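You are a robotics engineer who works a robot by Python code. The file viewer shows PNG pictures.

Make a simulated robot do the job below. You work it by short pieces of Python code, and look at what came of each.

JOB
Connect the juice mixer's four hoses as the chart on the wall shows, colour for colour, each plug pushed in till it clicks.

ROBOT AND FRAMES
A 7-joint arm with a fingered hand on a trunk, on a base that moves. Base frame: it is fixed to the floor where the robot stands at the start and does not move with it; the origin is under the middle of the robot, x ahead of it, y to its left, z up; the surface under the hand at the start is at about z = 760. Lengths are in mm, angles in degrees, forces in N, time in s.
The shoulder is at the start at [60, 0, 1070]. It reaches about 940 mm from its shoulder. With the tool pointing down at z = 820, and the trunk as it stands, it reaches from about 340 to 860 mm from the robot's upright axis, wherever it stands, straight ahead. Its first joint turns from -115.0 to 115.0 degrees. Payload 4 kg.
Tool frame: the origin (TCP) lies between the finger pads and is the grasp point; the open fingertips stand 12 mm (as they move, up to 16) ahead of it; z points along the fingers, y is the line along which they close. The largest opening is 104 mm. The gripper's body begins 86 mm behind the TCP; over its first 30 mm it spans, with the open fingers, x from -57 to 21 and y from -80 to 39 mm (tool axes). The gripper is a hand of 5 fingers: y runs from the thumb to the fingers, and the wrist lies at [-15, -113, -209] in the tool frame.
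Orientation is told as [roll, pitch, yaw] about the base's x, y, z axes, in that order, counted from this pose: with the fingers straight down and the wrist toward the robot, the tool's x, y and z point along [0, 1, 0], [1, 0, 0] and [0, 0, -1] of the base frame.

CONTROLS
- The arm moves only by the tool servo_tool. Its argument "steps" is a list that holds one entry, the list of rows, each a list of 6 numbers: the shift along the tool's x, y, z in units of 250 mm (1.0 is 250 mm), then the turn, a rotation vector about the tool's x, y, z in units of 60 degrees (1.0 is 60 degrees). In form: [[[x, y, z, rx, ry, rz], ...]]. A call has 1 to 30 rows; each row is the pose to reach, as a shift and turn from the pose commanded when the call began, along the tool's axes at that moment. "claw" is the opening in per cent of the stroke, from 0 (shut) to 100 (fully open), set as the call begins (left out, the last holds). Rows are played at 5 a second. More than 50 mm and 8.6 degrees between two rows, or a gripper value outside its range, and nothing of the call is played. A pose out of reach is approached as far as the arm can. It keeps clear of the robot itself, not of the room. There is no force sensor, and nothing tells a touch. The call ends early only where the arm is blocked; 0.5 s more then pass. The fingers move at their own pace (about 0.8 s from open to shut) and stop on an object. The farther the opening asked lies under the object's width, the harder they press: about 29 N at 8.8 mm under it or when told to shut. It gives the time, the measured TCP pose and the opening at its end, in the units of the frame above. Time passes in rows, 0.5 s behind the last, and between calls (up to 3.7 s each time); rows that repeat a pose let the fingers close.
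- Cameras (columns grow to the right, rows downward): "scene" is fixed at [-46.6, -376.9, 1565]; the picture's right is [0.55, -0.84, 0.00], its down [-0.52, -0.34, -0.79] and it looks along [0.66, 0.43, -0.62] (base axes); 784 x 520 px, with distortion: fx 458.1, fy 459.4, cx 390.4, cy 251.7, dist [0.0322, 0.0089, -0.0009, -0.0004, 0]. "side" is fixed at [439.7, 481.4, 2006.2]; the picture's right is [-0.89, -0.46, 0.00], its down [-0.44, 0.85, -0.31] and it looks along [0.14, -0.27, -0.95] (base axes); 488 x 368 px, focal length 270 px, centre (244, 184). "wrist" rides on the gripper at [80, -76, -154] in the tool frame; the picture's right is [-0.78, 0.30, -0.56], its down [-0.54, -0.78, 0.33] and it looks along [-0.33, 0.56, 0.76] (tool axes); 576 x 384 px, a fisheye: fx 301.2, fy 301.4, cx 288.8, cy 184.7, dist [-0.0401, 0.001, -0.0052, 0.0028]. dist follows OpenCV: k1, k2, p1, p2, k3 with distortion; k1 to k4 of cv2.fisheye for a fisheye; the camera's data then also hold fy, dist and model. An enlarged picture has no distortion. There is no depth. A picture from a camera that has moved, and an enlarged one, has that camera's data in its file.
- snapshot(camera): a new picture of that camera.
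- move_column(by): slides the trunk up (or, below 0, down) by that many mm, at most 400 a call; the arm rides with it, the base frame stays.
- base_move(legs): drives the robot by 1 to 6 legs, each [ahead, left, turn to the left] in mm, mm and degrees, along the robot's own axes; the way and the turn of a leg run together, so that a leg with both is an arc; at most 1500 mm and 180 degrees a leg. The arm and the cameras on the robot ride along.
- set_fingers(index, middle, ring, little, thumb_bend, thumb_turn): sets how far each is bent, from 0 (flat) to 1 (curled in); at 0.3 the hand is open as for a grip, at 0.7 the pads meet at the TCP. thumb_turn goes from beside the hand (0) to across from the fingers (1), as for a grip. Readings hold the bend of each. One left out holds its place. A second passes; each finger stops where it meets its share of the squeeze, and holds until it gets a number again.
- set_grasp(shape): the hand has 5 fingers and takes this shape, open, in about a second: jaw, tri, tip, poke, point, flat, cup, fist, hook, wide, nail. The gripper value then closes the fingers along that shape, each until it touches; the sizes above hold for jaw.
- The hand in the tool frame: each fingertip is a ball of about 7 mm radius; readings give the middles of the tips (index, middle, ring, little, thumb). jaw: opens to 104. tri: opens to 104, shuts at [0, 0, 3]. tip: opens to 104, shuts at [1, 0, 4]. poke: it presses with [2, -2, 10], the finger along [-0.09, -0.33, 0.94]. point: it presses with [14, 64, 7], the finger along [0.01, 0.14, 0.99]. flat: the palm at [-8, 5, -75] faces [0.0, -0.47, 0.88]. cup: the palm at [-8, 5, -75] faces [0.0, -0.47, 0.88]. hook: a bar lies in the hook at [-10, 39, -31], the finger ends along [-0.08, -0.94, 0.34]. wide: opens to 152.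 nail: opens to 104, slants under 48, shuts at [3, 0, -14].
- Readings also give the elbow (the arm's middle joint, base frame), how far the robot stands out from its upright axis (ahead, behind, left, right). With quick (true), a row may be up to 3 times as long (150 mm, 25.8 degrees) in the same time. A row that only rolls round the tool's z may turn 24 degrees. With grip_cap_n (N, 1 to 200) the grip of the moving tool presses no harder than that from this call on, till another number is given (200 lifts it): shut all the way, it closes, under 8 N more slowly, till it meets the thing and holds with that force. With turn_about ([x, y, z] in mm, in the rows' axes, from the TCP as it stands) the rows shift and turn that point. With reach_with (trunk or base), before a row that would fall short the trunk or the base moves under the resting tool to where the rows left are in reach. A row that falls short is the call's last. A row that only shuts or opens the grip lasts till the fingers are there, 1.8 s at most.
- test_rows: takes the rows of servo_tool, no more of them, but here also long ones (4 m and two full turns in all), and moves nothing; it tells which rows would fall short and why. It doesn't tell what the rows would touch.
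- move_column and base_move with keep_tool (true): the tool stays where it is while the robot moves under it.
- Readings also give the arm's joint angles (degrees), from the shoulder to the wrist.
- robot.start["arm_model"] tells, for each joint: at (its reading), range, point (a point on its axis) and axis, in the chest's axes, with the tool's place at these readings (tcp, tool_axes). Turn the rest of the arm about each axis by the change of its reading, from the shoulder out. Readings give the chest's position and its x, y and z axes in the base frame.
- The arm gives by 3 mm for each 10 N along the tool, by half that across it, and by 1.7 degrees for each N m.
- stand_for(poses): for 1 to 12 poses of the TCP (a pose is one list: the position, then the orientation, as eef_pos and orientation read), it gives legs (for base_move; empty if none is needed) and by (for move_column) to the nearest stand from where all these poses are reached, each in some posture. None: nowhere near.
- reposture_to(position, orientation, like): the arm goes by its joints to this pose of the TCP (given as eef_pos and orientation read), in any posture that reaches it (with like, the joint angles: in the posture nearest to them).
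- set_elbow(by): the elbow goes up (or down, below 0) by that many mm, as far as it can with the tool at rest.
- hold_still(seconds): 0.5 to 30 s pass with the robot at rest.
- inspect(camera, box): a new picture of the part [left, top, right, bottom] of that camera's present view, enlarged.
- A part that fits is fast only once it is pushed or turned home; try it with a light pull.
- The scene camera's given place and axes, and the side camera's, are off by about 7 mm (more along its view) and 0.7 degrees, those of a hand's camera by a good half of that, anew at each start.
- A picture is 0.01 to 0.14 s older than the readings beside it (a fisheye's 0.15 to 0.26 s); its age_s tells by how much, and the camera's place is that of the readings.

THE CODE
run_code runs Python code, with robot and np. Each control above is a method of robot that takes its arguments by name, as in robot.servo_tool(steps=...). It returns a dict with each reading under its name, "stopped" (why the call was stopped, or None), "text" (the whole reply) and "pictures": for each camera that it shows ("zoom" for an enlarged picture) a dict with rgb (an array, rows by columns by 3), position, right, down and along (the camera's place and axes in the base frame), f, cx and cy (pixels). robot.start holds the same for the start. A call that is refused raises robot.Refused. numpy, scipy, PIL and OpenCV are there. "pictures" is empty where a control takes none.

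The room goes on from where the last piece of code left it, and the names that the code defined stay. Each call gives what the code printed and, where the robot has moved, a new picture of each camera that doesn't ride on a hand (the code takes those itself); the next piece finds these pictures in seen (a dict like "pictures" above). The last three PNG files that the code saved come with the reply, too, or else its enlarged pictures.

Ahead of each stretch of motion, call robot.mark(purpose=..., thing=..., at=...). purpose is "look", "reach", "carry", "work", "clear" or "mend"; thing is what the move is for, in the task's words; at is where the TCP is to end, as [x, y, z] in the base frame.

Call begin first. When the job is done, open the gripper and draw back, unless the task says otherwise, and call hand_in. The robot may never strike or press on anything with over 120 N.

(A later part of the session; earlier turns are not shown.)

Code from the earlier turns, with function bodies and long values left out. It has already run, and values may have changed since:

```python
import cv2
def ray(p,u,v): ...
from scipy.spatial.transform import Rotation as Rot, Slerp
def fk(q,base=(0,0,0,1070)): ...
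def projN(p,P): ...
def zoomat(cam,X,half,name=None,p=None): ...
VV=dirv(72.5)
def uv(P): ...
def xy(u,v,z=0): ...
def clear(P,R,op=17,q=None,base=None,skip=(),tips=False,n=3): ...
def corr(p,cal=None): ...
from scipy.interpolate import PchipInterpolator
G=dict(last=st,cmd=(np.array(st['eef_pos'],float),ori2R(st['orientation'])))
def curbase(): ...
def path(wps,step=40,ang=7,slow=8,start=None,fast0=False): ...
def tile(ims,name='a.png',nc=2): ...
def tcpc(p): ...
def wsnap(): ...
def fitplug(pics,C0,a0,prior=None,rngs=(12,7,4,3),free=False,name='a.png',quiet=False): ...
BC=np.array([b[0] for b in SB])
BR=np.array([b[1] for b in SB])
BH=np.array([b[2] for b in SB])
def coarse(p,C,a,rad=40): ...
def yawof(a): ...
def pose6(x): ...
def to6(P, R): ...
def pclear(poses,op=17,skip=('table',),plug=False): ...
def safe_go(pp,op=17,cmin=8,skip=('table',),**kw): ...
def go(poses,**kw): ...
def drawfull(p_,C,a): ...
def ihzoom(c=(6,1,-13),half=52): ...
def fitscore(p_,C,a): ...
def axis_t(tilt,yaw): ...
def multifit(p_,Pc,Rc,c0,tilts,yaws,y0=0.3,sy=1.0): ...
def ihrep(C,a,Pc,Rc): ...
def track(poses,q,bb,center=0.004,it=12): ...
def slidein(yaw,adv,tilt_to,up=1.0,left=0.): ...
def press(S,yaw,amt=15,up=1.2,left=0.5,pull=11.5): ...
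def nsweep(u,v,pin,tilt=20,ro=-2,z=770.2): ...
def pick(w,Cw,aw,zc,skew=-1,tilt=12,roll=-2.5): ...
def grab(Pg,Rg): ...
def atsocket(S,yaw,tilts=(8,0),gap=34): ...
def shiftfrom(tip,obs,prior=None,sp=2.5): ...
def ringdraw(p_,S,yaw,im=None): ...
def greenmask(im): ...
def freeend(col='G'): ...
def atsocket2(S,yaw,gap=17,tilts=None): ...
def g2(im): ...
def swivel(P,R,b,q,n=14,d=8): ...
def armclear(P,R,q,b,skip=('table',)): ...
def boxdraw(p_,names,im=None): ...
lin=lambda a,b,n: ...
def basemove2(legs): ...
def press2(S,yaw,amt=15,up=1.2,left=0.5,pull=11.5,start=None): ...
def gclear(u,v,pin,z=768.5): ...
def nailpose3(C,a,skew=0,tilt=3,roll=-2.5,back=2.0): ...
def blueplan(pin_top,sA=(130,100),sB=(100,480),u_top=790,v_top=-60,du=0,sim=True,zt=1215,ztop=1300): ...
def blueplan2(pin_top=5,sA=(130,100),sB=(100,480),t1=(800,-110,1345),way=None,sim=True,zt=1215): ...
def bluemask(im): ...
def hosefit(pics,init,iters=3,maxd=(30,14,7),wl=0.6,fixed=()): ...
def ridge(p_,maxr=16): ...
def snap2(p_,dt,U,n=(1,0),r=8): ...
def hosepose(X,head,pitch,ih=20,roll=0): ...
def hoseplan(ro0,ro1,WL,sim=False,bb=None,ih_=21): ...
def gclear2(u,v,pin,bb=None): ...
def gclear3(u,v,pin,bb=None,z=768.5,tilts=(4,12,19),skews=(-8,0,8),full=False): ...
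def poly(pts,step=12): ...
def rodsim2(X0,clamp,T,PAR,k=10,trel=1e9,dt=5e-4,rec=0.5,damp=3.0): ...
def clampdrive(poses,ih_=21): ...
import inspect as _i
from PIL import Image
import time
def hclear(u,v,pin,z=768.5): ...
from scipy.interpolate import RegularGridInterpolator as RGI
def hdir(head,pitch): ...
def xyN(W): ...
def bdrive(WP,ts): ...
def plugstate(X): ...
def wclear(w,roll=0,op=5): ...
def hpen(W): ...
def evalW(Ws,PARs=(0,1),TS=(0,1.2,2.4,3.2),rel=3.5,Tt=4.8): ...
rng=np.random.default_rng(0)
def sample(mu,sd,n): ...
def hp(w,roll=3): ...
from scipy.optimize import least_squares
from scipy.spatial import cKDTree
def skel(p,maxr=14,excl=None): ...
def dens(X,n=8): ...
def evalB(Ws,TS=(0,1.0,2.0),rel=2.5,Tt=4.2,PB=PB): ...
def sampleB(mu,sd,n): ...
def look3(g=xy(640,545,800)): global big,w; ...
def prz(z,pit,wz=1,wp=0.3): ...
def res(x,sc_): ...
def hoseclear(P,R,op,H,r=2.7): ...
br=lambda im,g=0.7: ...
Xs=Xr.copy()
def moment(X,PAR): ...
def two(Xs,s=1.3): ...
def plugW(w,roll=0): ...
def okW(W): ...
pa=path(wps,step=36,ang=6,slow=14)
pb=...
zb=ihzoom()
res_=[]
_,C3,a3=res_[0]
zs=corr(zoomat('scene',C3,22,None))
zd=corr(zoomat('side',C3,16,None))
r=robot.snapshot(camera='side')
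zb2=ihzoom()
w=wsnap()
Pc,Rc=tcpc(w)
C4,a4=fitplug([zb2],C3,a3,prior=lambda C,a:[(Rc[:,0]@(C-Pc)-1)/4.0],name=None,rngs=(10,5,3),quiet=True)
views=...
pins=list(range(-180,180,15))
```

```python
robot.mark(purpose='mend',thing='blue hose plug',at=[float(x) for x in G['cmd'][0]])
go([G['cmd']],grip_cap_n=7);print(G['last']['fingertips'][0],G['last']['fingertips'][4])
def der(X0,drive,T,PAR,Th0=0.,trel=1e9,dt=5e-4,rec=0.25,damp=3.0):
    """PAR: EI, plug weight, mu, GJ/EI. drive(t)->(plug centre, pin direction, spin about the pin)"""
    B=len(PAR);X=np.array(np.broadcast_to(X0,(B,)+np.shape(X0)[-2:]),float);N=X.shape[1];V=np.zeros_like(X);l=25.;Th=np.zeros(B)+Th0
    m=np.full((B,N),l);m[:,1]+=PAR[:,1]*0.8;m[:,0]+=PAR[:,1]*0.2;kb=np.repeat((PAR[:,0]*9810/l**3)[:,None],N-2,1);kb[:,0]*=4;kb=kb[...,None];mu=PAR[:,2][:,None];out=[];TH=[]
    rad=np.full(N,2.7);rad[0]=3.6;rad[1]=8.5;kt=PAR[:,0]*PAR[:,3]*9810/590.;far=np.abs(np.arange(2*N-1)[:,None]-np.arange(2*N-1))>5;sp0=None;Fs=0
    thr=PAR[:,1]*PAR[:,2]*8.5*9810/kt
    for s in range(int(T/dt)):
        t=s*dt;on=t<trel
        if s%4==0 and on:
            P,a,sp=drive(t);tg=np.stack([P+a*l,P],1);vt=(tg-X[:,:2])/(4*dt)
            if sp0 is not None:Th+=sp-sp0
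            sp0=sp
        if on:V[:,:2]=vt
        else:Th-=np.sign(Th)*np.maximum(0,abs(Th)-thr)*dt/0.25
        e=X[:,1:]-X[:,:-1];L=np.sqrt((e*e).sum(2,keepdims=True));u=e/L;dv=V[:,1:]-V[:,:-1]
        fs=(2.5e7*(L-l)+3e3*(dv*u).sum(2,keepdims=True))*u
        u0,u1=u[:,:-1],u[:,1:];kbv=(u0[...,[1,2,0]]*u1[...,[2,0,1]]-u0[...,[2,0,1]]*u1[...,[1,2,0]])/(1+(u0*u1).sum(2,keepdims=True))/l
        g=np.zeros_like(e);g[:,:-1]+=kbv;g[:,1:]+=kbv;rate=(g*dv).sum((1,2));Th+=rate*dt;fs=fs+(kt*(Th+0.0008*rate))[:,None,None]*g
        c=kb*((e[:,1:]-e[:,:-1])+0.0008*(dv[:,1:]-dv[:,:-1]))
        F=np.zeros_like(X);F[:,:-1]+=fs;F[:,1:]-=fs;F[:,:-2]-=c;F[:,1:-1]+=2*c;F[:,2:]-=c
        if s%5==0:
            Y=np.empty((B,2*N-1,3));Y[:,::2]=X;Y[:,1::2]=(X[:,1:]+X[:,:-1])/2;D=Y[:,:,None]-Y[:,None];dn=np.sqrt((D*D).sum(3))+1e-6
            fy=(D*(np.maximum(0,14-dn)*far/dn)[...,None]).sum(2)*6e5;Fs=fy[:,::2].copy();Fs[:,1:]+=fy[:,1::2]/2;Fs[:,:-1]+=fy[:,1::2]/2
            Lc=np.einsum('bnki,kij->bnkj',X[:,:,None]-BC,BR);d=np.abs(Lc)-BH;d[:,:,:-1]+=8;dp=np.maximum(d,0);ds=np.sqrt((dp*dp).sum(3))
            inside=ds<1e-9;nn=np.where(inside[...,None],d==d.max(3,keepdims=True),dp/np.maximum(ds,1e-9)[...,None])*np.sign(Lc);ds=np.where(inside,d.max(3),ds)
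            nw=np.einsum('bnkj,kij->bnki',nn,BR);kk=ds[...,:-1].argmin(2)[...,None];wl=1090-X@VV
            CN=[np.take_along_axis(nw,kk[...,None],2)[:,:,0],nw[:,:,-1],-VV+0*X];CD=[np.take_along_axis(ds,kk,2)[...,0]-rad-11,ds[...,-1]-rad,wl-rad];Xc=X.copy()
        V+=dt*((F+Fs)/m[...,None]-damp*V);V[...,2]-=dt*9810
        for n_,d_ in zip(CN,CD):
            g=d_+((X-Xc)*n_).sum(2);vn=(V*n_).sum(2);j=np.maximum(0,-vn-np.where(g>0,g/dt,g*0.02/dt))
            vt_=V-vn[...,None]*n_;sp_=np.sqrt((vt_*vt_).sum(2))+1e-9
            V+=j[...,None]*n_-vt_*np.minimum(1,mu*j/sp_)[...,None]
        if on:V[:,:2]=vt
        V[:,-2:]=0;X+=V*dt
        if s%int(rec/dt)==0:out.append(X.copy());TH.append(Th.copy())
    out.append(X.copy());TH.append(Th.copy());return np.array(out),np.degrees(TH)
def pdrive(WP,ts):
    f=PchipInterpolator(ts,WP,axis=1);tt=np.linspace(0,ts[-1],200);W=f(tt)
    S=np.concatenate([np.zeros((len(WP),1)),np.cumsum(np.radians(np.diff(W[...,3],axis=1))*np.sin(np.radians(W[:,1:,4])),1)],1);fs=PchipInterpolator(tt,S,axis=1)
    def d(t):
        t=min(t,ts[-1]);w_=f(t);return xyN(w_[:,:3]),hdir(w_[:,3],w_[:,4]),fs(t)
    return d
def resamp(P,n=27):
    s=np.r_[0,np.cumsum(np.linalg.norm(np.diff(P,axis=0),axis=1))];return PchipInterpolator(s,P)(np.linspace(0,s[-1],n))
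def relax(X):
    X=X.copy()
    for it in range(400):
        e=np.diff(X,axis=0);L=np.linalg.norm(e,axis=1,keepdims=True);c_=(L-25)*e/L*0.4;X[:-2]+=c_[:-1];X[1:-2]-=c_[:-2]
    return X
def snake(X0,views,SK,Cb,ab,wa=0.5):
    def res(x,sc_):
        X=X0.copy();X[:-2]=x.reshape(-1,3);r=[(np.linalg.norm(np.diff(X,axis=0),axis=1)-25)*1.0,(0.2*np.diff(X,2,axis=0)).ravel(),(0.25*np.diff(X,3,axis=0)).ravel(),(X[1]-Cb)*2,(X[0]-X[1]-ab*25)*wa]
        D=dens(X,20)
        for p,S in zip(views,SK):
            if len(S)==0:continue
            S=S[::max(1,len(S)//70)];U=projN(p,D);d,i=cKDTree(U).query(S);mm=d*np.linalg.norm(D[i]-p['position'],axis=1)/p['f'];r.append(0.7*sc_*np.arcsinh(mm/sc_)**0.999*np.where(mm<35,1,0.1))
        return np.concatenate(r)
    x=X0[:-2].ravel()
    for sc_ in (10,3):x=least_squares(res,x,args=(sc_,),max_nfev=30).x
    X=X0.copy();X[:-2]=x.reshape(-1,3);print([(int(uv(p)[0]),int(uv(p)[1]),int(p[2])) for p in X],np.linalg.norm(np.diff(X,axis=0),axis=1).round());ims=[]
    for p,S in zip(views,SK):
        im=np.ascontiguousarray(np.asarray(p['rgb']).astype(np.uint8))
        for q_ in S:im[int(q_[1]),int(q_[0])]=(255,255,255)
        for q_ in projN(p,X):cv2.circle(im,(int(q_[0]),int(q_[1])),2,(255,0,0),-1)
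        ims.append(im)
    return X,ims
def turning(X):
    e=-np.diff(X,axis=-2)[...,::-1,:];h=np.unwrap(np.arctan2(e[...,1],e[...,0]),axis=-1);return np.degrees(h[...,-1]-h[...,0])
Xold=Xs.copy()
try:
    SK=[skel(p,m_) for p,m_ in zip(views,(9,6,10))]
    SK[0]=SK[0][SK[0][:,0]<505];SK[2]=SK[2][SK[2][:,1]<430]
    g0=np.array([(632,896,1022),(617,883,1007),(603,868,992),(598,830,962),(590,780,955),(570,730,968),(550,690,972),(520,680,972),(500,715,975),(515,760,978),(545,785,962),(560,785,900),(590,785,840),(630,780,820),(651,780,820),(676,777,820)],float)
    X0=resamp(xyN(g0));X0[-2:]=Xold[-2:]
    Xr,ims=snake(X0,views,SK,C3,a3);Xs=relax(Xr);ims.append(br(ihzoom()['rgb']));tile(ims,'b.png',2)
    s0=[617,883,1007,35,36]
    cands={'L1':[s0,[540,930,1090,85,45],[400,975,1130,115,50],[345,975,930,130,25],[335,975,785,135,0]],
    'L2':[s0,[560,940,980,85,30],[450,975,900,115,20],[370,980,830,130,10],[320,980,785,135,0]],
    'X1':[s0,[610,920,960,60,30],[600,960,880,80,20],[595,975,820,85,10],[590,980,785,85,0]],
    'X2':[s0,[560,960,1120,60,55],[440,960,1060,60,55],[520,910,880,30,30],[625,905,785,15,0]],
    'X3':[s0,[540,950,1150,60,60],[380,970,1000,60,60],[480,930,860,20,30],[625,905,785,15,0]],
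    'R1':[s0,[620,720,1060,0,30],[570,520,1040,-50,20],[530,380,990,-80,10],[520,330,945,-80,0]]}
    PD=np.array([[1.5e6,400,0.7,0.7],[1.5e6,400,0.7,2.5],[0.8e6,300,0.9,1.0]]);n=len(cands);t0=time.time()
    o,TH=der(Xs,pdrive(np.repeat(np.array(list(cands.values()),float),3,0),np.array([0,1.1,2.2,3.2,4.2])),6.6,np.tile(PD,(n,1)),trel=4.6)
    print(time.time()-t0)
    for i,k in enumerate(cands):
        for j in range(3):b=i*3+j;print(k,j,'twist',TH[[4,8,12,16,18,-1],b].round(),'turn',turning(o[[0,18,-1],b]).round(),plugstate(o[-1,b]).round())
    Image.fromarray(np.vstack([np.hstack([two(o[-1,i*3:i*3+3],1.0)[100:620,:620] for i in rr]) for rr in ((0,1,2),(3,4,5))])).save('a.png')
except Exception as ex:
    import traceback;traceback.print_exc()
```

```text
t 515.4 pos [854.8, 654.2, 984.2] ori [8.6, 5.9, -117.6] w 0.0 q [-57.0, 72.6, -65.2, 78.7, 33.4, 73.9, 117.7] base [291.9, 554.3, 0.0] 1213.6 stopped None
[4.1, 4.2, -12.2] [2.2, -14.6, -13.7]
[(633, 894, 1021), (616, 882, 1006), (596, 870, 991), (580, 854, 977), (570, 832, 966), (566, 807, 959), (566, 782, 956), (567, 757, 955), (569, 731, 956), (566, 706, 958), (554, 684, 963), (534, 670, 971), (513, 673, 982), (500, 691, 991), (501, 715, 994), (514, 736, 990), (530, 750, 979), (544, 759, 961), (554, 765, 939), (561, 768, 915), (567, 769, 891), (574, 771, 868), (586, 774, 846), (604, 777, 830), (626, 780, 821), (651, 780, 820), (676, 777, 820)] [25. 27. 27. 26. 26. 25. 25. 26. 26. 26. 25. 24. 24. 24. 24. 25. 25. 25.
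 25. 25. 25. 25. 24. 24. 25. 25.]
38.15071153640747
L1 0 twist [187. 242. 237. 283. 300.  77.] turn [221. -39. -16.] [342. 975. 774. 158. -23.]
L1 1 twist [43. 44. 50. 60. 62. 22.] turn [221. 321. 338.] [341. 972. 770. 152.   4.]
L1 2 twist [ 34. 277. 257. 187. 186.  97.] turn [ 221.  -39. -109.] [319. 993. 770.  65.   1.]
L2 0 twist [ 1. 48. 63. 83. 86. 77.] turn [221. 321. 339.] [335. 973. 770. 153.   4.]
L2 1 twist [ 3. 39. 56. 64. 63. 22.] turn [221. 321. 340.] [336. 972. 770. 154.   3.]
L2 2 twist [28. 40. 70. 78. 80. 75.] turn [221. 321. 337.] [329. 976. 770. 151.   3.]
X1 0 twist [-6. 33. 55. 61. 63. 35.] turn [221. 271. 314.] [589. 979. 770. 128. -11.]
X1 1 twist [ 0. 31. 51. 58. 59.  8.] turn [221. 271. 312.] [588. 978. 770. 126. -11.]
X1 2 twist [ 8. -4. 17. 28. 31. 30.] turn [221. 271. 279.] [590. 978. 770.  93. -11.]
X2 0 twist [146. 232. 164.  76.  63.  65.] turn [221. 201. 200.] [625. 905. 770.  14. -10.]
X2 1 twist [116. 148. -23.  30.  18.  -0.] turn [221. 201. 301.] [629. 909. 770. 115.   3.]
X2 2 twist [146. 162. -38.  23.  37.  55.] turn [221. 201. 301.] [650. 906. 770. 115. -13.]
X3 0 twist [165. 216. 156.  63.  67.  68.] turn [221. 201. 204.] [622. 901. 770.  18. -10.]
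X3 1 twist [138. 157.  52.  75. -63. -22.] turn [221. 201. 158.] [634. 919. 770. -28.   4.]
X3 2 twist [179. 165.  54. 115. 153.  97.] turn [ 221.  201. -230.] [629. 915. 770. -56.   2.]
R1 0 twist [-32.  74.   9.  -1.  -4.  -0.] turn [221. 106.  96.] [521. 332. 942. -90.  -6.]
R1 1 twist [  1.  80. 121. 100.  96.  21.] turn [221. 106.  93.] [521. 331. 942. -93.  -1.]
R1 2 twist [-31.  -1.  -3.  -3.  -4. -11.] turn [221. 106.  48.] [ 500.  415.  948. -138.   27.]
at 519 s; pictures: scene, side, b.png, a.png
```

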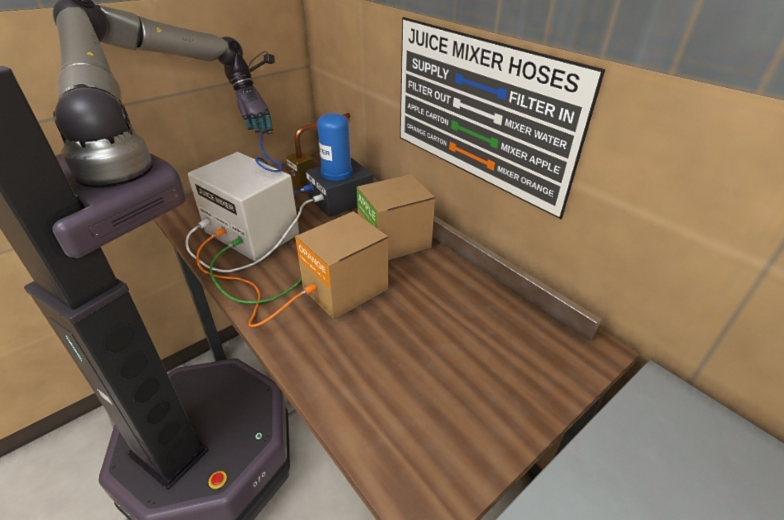

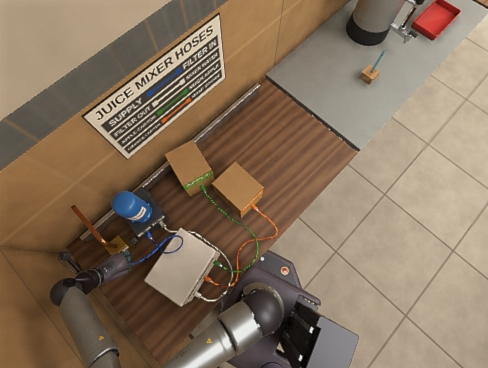

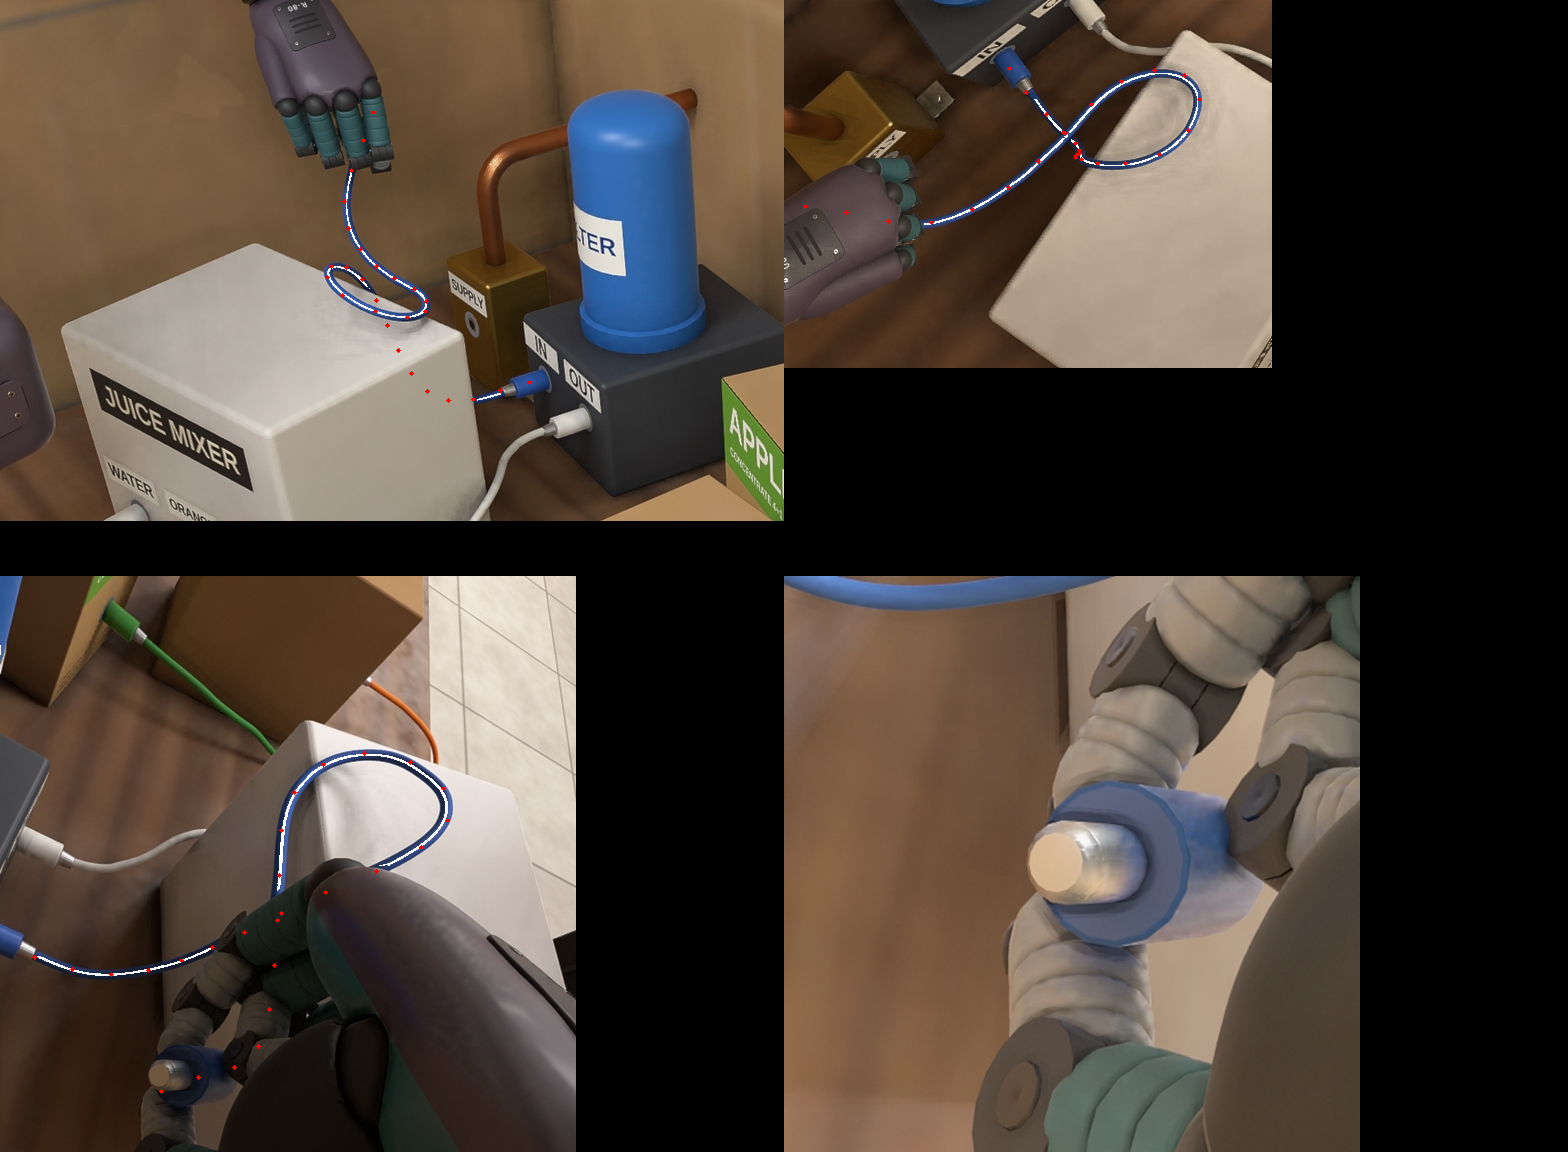

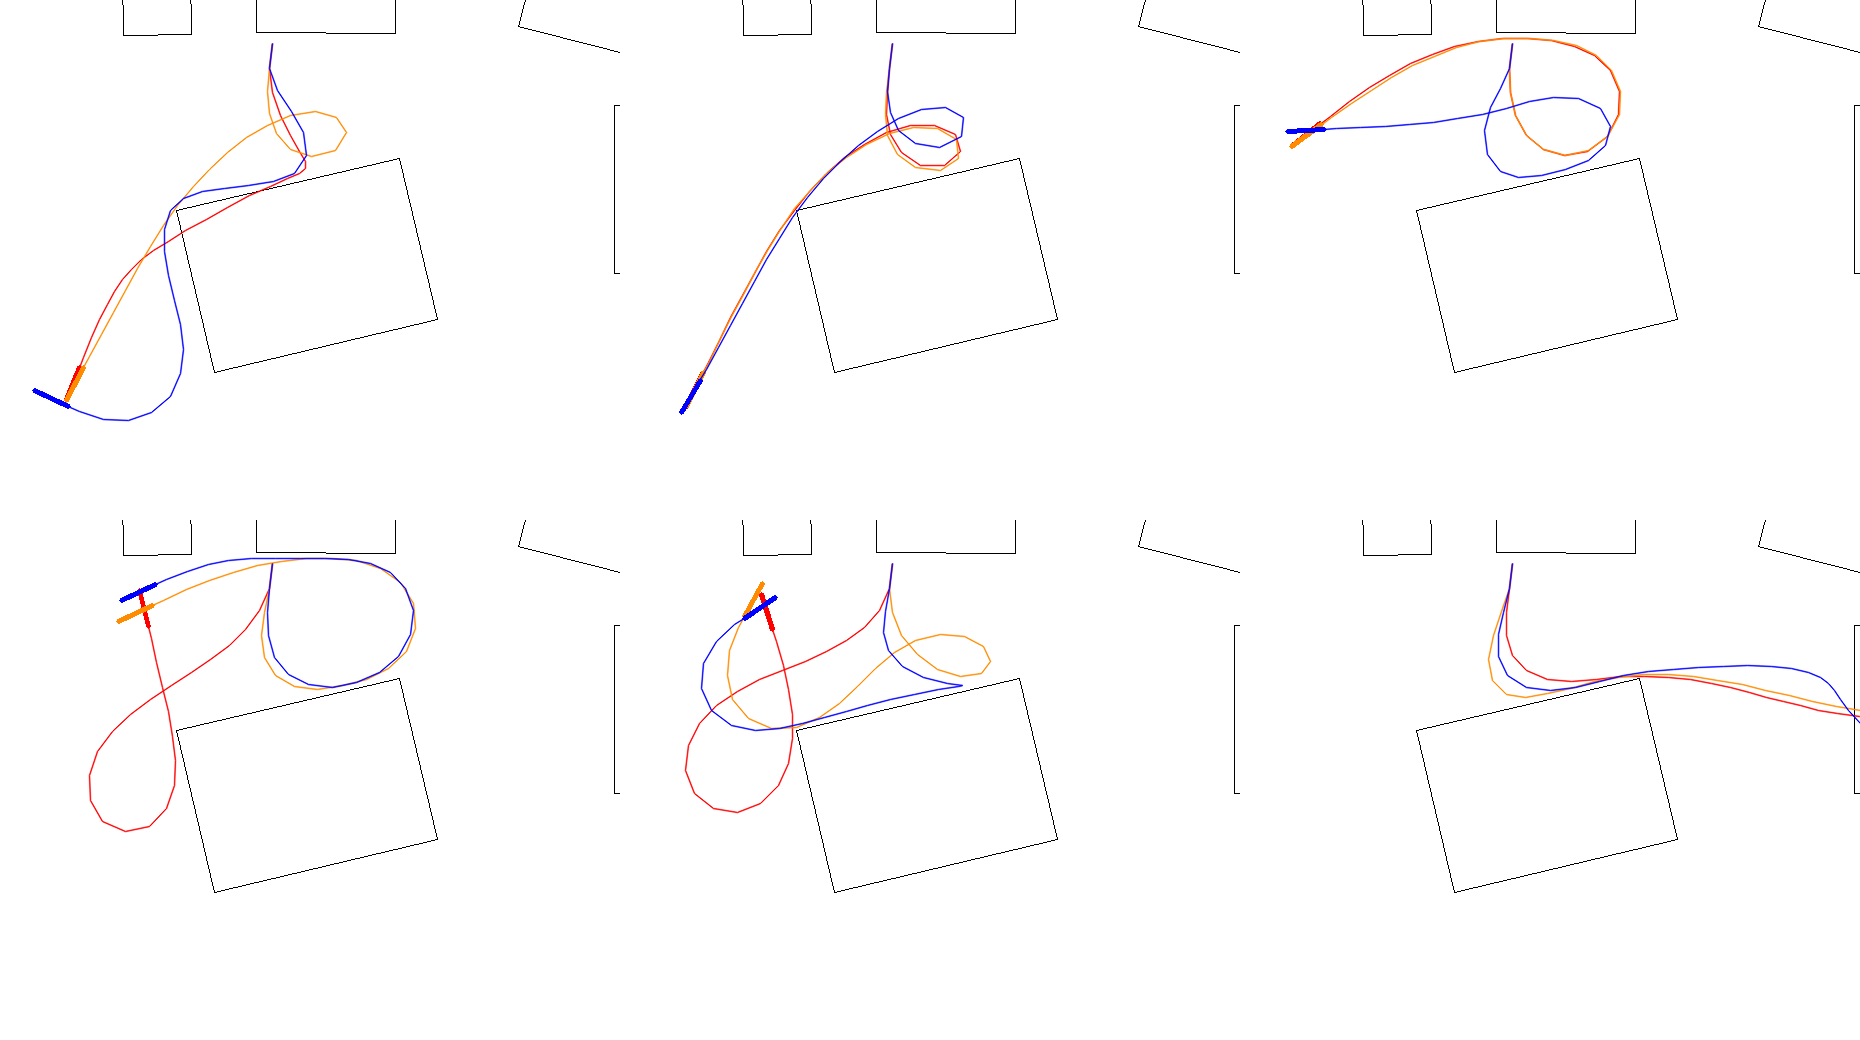

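```python
zb2=ihzoom();w=wsnap();Pc,Rc=tcpc(w);res_=[]
for t_ in (-45,-36):
    for y_ in (-34,-26):
        a_=Rc@axis_t(t_,y_);C_,a_=fitplug([zb2],coarse(zb2,C3,a_,40),a_,prior=lambda C,a:[(Rc[:,0]@(C-Pc)-1)/3.0],name=None,rngs=(14,8,5,3),quiet=True);res_.append((fitscore(zb2,C_,a_),C_,a_))
s_,C4,a4=max(res_,key=lambda r:r[0]);print(s_,end=' ');ihrep(C4,a4,Pc,Rc);ctool,atool=Rc.T@(C4-Pc),Rc.T@a4
Image.fromarray(br(drawfull(zb2,C4,a4))).save('b.png')
exec(_i.getsource(der).replace("if s%5==0:\n            Y=","if s%10==0:\n            Y=").replace("Y=np.empty((B,2*N-1,3))","Y=np.empty((B,2*N-1,3),np.float32)").replace("dn=np.sqrt((D*D).sum(3))","dn=np.sqrt(np.einsum('bijk,bijk->bij',D,D))").replace("fy=(D*(np.maximum(0,14-dn)*far/dn)[...,None]).sum(2)*6e5","fy=np.einsum('bijk,bij->bik',D,np.maximum(0,14-dn)*far/dn)*2.5e5").replace('def der(','def der2('))
gu2=np.arange(500,661,20);gv2=np.arange(860,1001,20);gp2=np.arange(-105,121,15)
HC2=RGI((gu2,gv2,gp2),np.array([[[hclear(u,v,p)[0] for p in gp2] for v in gv2] for u in gu2],float),bounds_error=False,fill_value=-40)
def handposes(W,ts,n=40):
    f=PchipInterpolator(ts,W,axis=0);return [pose6(x) for x in f(np.linspace(0,ts[-1],n))]
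def hdrive(PL,Ttot):
    Cs=np.array([[p+R@ctool for p,R in ps_] for ps_ in PL]);As=np.array([[R@atool for p,R in ps_] for ps_ in PL])
    S=np.array([np.r_[0,np.cumsum([Rot.from_matrix(a[1].T@b[1]).as_rotvec()@atool for a,b in zip(ps_[:-1],ps_[1:])])] for ps_ in PL]);n=Cs.shape[1]
    def d(t):
        x=min(t/Ttot,1)*(n-1);i=min(int(x),n-2);s=x-i;a=As[:,i]*(1-s)+As[:,i+1]*s
        return Cs[:,i]*(1-s)+Cs[:,i+1]*s,a/np.linalg.norm(a,axis=1,keepdims=True),S[:,i]*(1-s)+S[:,i+1]*s
    return d
PD=np.array([[1.5e6,400,0.7,0.7],[1.5e6,400,0.7,2.0],[0.8e6,300,0.9,1.0]]);TSh=np.array([0,1.1,2.1,3.1,4.1])
Xs[0]=C4+a4*25;Xs[1]=C4;Xs=relax(Xs)
def evalH(Ws,PD=PD):
    n=len(Ws);k=len(PD);PP=np.tile(PD,(n,1));PL=[handposes(W,TSh) for W in Ws]
    o,TH=der2(Xs,hdrive([p_ for p_ in PL for _ in range(k)],TSh[-1]),5.6,PP,trel=4.4)
    s=plugstate(o[-1]);W2=np.stack([s,np.tile([661,893,820.6,0,2.],(n*k,1))],1)
    o2,_=der2(o[-1],pdrive(W2,np.array([0,0.8])),1.3,PP,Th0=np.radians(TH[-1]));Ml,Mu=moment(o2[-1],PP)
    g=np.minimum(HC2(s[:,[0,1,3]]),22);sc=g-0.8*abs(Ml)-0.5*np.maximum(0,-Mu)-0.2*np.maximum(0,Mu)-0.08*abs(s[:,3])-np.maximum(0,s[:,2]-774)*2
    return sc.reshape(n,k),np.c_[s[:,[0,1,3]],g,Ml,Mu].reshape(n,k,6),o
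h0=to6(*G['cmd']);print(h0)
muH=np.array([[530,925,1110,25,20,8],[385,950,1000,45,20,8],[480,935,860,10,15,12],[615,905,772,-12,8,4]],float)
sdH=np.array([[35,18,40,20,10,4],[35,22,80,25,10,4],[40,25,45,22,8,5],[12,12,0,12,4,3]],float)
def sampH(mu,sd,n):
    out=[]
    while len(out)<n:
        W=np.vstack([h0,mu+sd*rng.standard_normal(mu.shape)])
        if pclear(handposes(W,TSh,24),op=20).min()>=20:out.append(W)
    return np.array(out)
t0=time.time();Ws=sampH(muH,sdH,36);sc,s,o=evalH(Ws);HH=[(Ws,sc,s)];print(time.time()-t0)
f=0.5*sc.min(1)+0.5*sc.mean(1);ix=np.argsort(-f)
for i in ix[:14]:print(Ws[i,1:,:4].round().astype(int).tolist(),round(f[i]),s[i].round().astype(int).tolist())
Image.fromarray(np.vstack([np.hstack([two(o[-1,i*3:i*3+3],1.0)[100:560,:520] for i in rr]) for rr in (ix[:3],ix[3:6])])).save('a.png')
```

```text
73 tool c [  1.8  -4.  -22.8] tilt -36.2 yaw -30.3 tip [ 21.1 -18.  -37. ]
[618.2 880.5 986.5 -10.    8.9   5.9]
110.75849437713623
[[582, 917, 1113, 8], [334, 919, 946, 10], [507, 973, 834, 38], [602, 917, 772, -7]] -9 [[606, 920, 27, 22, -10, -17], [599, 914, 26, 22, -8, -18], [611, 927, -66, 7, 14, -12]]
[[552, 893, 1115, 31], [383, 949, 974, 44], [516, 959, 939, 91], [607, 931, 772, -3]] -14 [[612, 932, 31, 22, -10, -17], [639, 942, 42, 22, -9, -18], [615, 949, -3, -12, 10, -6]]
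[[520, 945, 1102, 31], [366, 934, 1026, 14], [533, 951, 811, -3], [615, 912, 772, -10]] -22 [[613, 921, 57, 22, -12, -6], [603, 937, 92, 6, -22, -23], [626, 917, -65, 7, 14, -12]]
[[553, 936, 1128, 44], [415, 938, 1208, 53], [509, 970, 787, -19], [623, 921, 772, -27]] -27 [[616, 944, -23, -14, 15, -17], [626, 940, 2, 6, -11, -14], [632, 921, -40, 15, 11, -12]]
[[566, 945, 1151, 40], [326, 941, 945, 16], [505, 954, 877, -12], [635, 893, 772, -8]] -35 [[639, 896, 17, 22, -9, -18], [635, 912, 114, -11, -30, -17], [645, 895, -43, 12, 11, -12]]
[[495, 934, 1099, 38], [416, 978, 1079, 57], [480, 975, 802, 38], [636, 927, 772, -8]] -43 [[625, 946, 104, -9, -25, -25], [640, 951, 110, -3, -30, -18], [654, 927, -70, 8, 15, -13]]
[[545, 945, 1145, 9], [367, 946, 862, 36], [470, 962, 878, -8], [620, 921, 772, -4]] -44 [[624, 939, 94, 1, -32, -19], [607, 936, 112, -15, -26, -23], [585, 934, 73, 19, -10, -3]]
[[501, 925, 1084, -1], [368, 968, 946, 32], [573, 947, 889, -10], [634, 891, 772, -8]] -50 [[634, 931, 112, -10, -29, -19], [634, 922, 112, -11, -30, -17], [648, 898, -75, -12, 17, -12]]
[[556, 942, 1156, 31], [343, 971, 1047, 20], [559, 971, 811, 40], [608, 922, 772, -6]] -56 [[607, 956, 129, -40, -28, -20], [609, 919, 28, 22, -9, -18], [619, 924, -48, 11, 11, -12]]
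[[578, 947, 1084, 42], [348, 929, 866, 1], [467, 972, 849, 12], [607, 914, 772, -9]] -56 [[605, 914, 26, 22, -8, -19], [603, 941, 132, -40, -28, -17], [615, 930, -61, 8, 16, -8]]
[[567, 911, 1066, 37], [411, 970, 1002, 60], [553, 954, 873, 16], [610, 904, 772, -7]] -56 [[614, 906, 21, 22, -10, -18], [603, 941, 133, -40, -26, -17], [628, 912, -71, 3, 16, -11]]
[[551, 917, 1169, 4], [430, 954, 1111, 50], [491, 961, 838, -1], [626, 905, 772, -19]] -56 [[607, 920, 62, 22, -15, 1], [608, 942, 113, -11, -37, -28], [529, 909, -176, -40, 13, -11]]
[[542, 924, 1092, 22], [380, 938, 1001, 21], [505, 958, 868, 12], [613, 906, 772, -16]] -57 [[617, 909, 19, 22, -10, -18], [616, 936, 124, -40, -28, -17], [624, 913, -70, 4, 15, -12]]
[[558, 914, 1107, 15], [425, 987, 959, 54], [543, 969, 987, 12], [615, 909, 772, 1]] -57 [[621, 908, 24, 22, -8, -18], [613, 936, 128, -40, -30, -18], [649, 909, -60, 5, 17, -9]]
at 523 s; pictures: b.png, a.png
```

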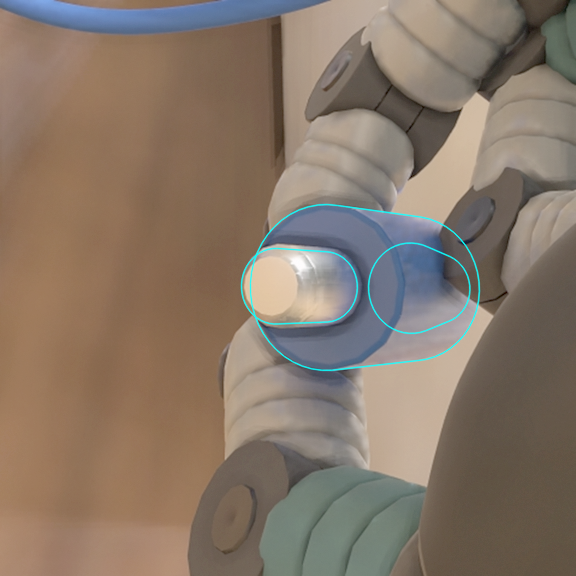

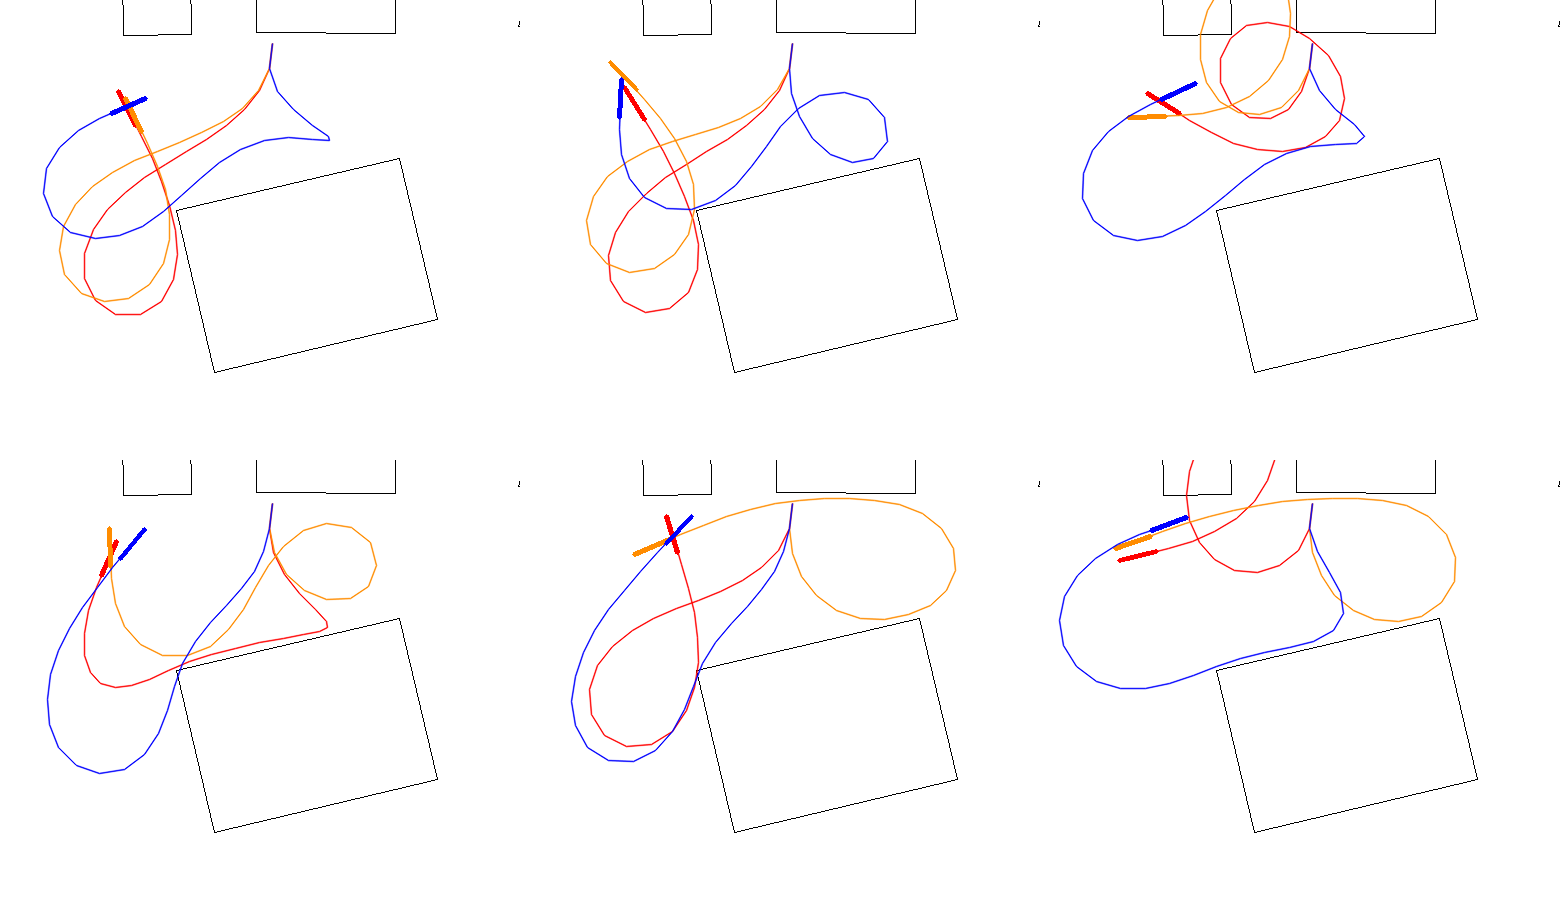

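```python
muH=np.array([[565,905,1120,15,15,8],[340,925,965,20,15,8],[505,965,865,45,15,12],[606,912,772,-8,8,4]],float)
sdH=np.array([[25,18,30,15,10,4],[25,18,45,18,10,4],[30,18,45,25,8,5],[10,10,0,10,4,3]],float)
t0=time.time();Ws=sampH(muH,sdH,40);sc,s,o=evalH(Ws);HH.append((Ws,sc,s));print(time.time()-t0)
f=0.5*sc.min(1)+0.5*sc.mean(1);ix=np.argsort(-f);print('median',np.median(f))
q0=np.array(G['last']['joint angles'])
for i in ix[:12]:
    ps_=handposes(Ws[i],TSh,30);Q,em,mm,jump,dm=track(ps_,q0,curbase());ac=min(armclear(p,R,q_,curbase())[1] for (p,R),q_ in zip(ps_,Q))
    print(Ws[i,1:].round().astype(int).tolist(),round(f[i]),s[i].round().astype(int).tolist(),'ik',round(em),round(mm),round(dm),ac)
Image.fromarray(np.vstack([two(o[k,ix[0]*3:ix[0]*3+3],1.0)[:520,:1300] for k in (4,8,12,17)])).save('a.png')
Image.fromarray(br(ihzoom()['rgb'])).save('b.png')
```

```text
99.06970620155334
median -63.701860734945654
[[541, 891, 1127, 11, 26, 1], [369, 919, 1013, 14, 19, 5], [521, 991, 890, 65, 17, 18], [617, 919, 772, -5, -5, 4]] 5 [[627, 920, 27, 22, -10, -18], [627, 920, 29, 22, -10, -18], [625, 919, 11, 22, 1, -15]] ik 0 4 366 35
[[594, 901, 1083, 14, 22, 6], [350, 903, 986, 3, 31, 9], [534, 967, 877, 34, 18, 6], [620, 917, 772, 0, 5, 3]] 5 [[622, 920, 25, 22, -10, -18], [628, 922, 28, 22, -10, -18], [611, 944, 16, 22, 8, -4]] ik 0 2 351 29
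[[554, 913, 1121, 27, 25, 2], [301, 933, 942, 31, 11, 12], [512, 985, 923, 9, 19, 21], [600, 916, 772, -28, 10, 8]] -9 [[603, 916, 25, 22, -10, -17], [598, 911, 21, 22, -7, -18], [609, 922, -64, 7, 14, -12]] ik 0 5 337 29
[[549, 902, 1092, 33, 19, 4], [321, 934, 968, 29, 9, 3], [524, 969, 861, -14, 4, 18], [599, 927, 772, 6, 13, 6]] -9 [[605, 931, 33, 22, -10, -17], [599, 926, 29, 22, -8, -18], [614, 935, -66, 8, 14, -12]] ik 0 5 359 30
[[584, 927, 1108, 29, 19, 10], [338, 941, 973, 17, 12, 8], [527, 969, 800, 38, 9, 10], [613, 900, 772, -11, 10, 1]] -20 [[615, 904, 17, 22, -10, -18], [629, 921, -47, 15, 27, -11], [625, 907, -76, -3, 14, -12]] ik 0 7 378 37
[[566, 888, 1116, 5, 11, 10], [363, 926, 1002, 8, 13, 10], [454, 970, 837, 35, 11, 8], [608, 927, 772, -11, 6, 11]] -33 [[614, 927, 28, 22, -10, -18], [606, 921, 25, 22, -7, -19], [368, 902, -88, -40, 1, -8]] ik 0 8 378 37
[[545, 903, 1147, 11, 3, 9], [336, 928, 1051, 16, 26, 8], [486, 978, 883, 24, 21, 6], [611, 918, 772, 22, 9, -2]] -36 [[607, 935, 119, -10, -31, -20], [617, 922, 28, 22, -9, -18], [634, 923, -47, 16, 12, -12]] ik 0 2 353 26
[[581, 902, 1105, 30, 13, 11], [307, 920, 987, 7, 26, 10], [575, 955, 946, 98, 18, 9], [612, 908, 772, 3, 11, 2]] -50 [[629, 923, 24, 22, -7, 7], [543, 912, 108, -35, -20, -8], [601, 906, 97, -32, -19, -8]] ik 0 2 318 43
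[[553, 913, 1143, 47, 24, 8], [385, 946, 913, 29, 17, 6], [518, 977, 888, 18, 20, 19], [618, 910, 772, -24, 11, 2]] -52 [[620, 910, 22, 22, -9, -18], [622, 941, 122, -40, -30, -17], [620, 932, 21, 22, 2, -7]] ik 0 11 350 25
[[584, 905, 1145, -21, 21, 12], [336, 975, 934, 47, 18, 7], [513, 975, 914, 16, 12, 15], [613, 918, 772, 8, 6, 3]] -53 [[627, 916, 27, 22, -9, -18], [612, 938, 129, -40, -31, -18], [610, 934, 26, 22, 1, -8]] ik 0 5 357 36
[[566, 904, 1059, 28, 13, 10], [276, 934, 986, 7, 23, 9], [518, 967, 885, 28, 9, 16], [606, 912, 772, -24, 5, 5]] -57 [[605, 908, 23, 22, -9, -19], [611, 942, 131, -40, -30, -17], [616, 913, -61, 8, 14, -13]] ik 0 2 359 40
[[579, 905, 1078, 17, 11, 4], [397, 949, 1043, 10, 32, 12], [533, 982, 856, 40, 22, 8], [596, 910, 772, -21, 8, 5]] -58 [[601, 911, 24, 22, -10, -18], [597, 948, 136, -40, -28, -17], [613, 912, -75, 3, 14, -12]] ik 0 1 377 25
at 527 s; pictures: b.png
```

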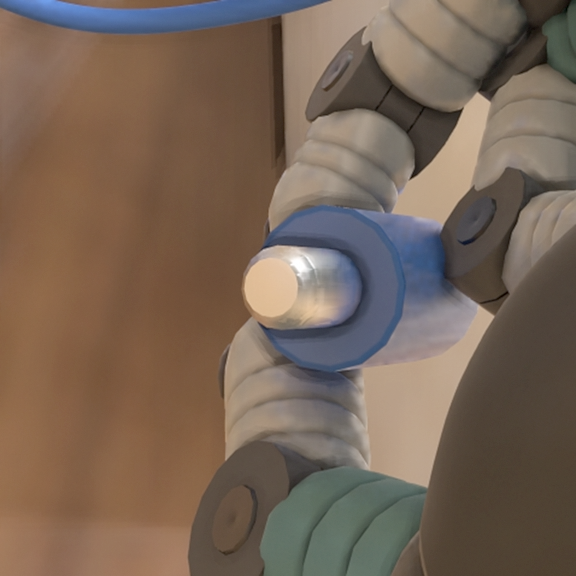

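View /workdir/runs/start0/a.png

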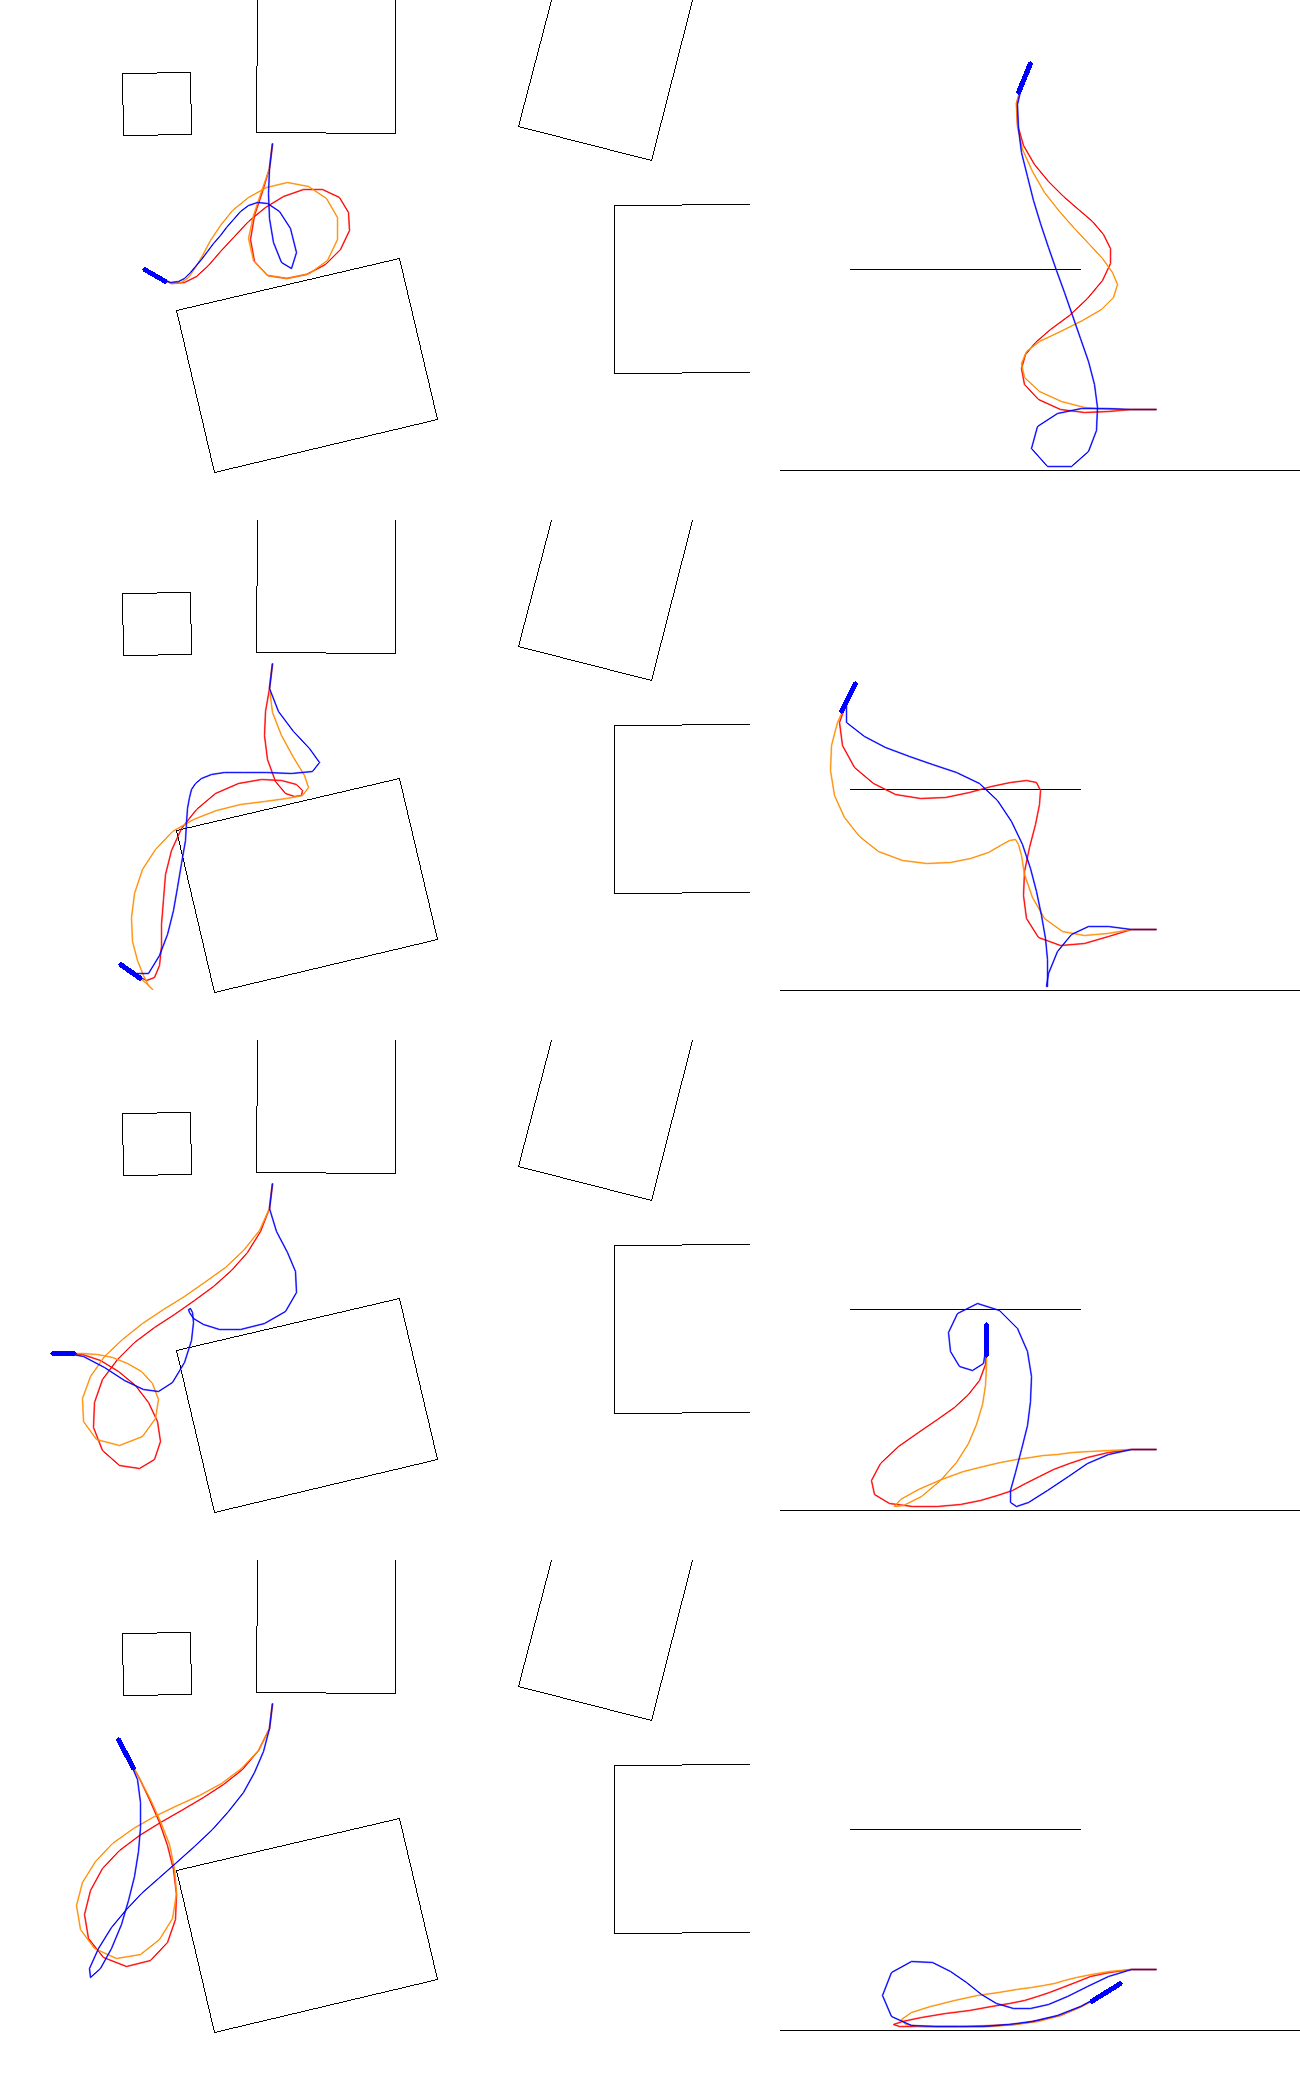

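```python
W_=[[548,893,1122,10,22,4],[450,905,1085,14,21,6],[372,917,1010,16,19,7]]
pa=path([pose6(x) for x in W_],step=26,ang=5,slow=8)
Q,em,mm,jump,dm=track(pa,np.array(G['last']['joint angles']),curbase())
for (p,R),q_ in list(zip(pa,Q))[::3]:print(to6(p,R).round(),q_.round(),clear(p,R,17,skip=('table',),n=1),armclear(p,R,q_,curbase()),'elbow',uv(fk(q_,curbase())[2][3]).round())
robot.mark(purpose='mend',thing='blue hose plug',at=[float(x) for x in pa[-1][0]])
ok=safe_go(pa,op=12,cmin=18)
print('elbow',uv(np.array(G['last']['elbow'])),G['last']['elbow'][2],G['last']['fingertips'][0],G['last']['fingertips'][4])
def lookL(g=xy(520,860,900)):
    global w,views,zb
    w=wsnap();zb=ihzoom()
    views=[corr(zoomat('scene',g,105,None)),corr(zoomat('side',g,62,None)),corr(zoomat('wrist',g,140,None,w))]
    tile([v_['rgb'] for v_ in views]+[br(zb['rgb'])],'a.png',2)
lookL()
```

```text
[617. 881. 999.  -9.  10.   6.] [-58.  72. -66.  79.  33.  74. 117.] [('lwall', 70)] ('lwall', 75) elbow [251. 955.]
[ 600.  885. 1067.   -2.   14.    6.] [-67.  65. -72.  86.  28.  71. 113.] [('lwall', 69)] ('lwall', 74) elbow [201. 948.]
[ 555.  892. 1121.    9.   21.    4.] [-83.  59. -80.  98.  22.  63. 111.] [('lwall', 73)] ('lwall', 78) elbow [114. 928.]
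[ 485.  901. 1103.   13.   21.    5.] [-96.  58. -82. 109.  23.  59. 113.] [('lwall', 75)] ('lwall', 80) elbow [ 48. 904.]
[ 421.  909. 1064.   15.   20.    6.] [-106.   56.  -77.  115.   22.   56.  121.] [('lwall', 73)] ('lwall', 78) elbow [ 10. 876.]
[ 378.  916. 1018.   16.   19.    7.] [-104.   50.  -62.  118.   14.   50.  137.] [('lwall', 70)] ('lwall', 75) elbow [ 27. 860.]
 17 rows; end q [-102.   48.  -57.  118.    9.   49.  142.] err 0 margin 6 jump 7 ('lwall', 68, 1)
t 532.1 pos [631.7, 764.5, 1008.8] ori [19.1, 6.9, -91.7] w 0.0 q [-96.2, 41.7, -48.1, 117.9, -1.1, 48.2, 152.1] base [291.9, 554.3, 0.0] 1213.8 stopped None
elbow [ 75.  845.5] 1476.3 [4.1, 4.2, -12.2] [2.2, -14.6, -13.7]
at 533 s; pictures: scene, side, a.png
```

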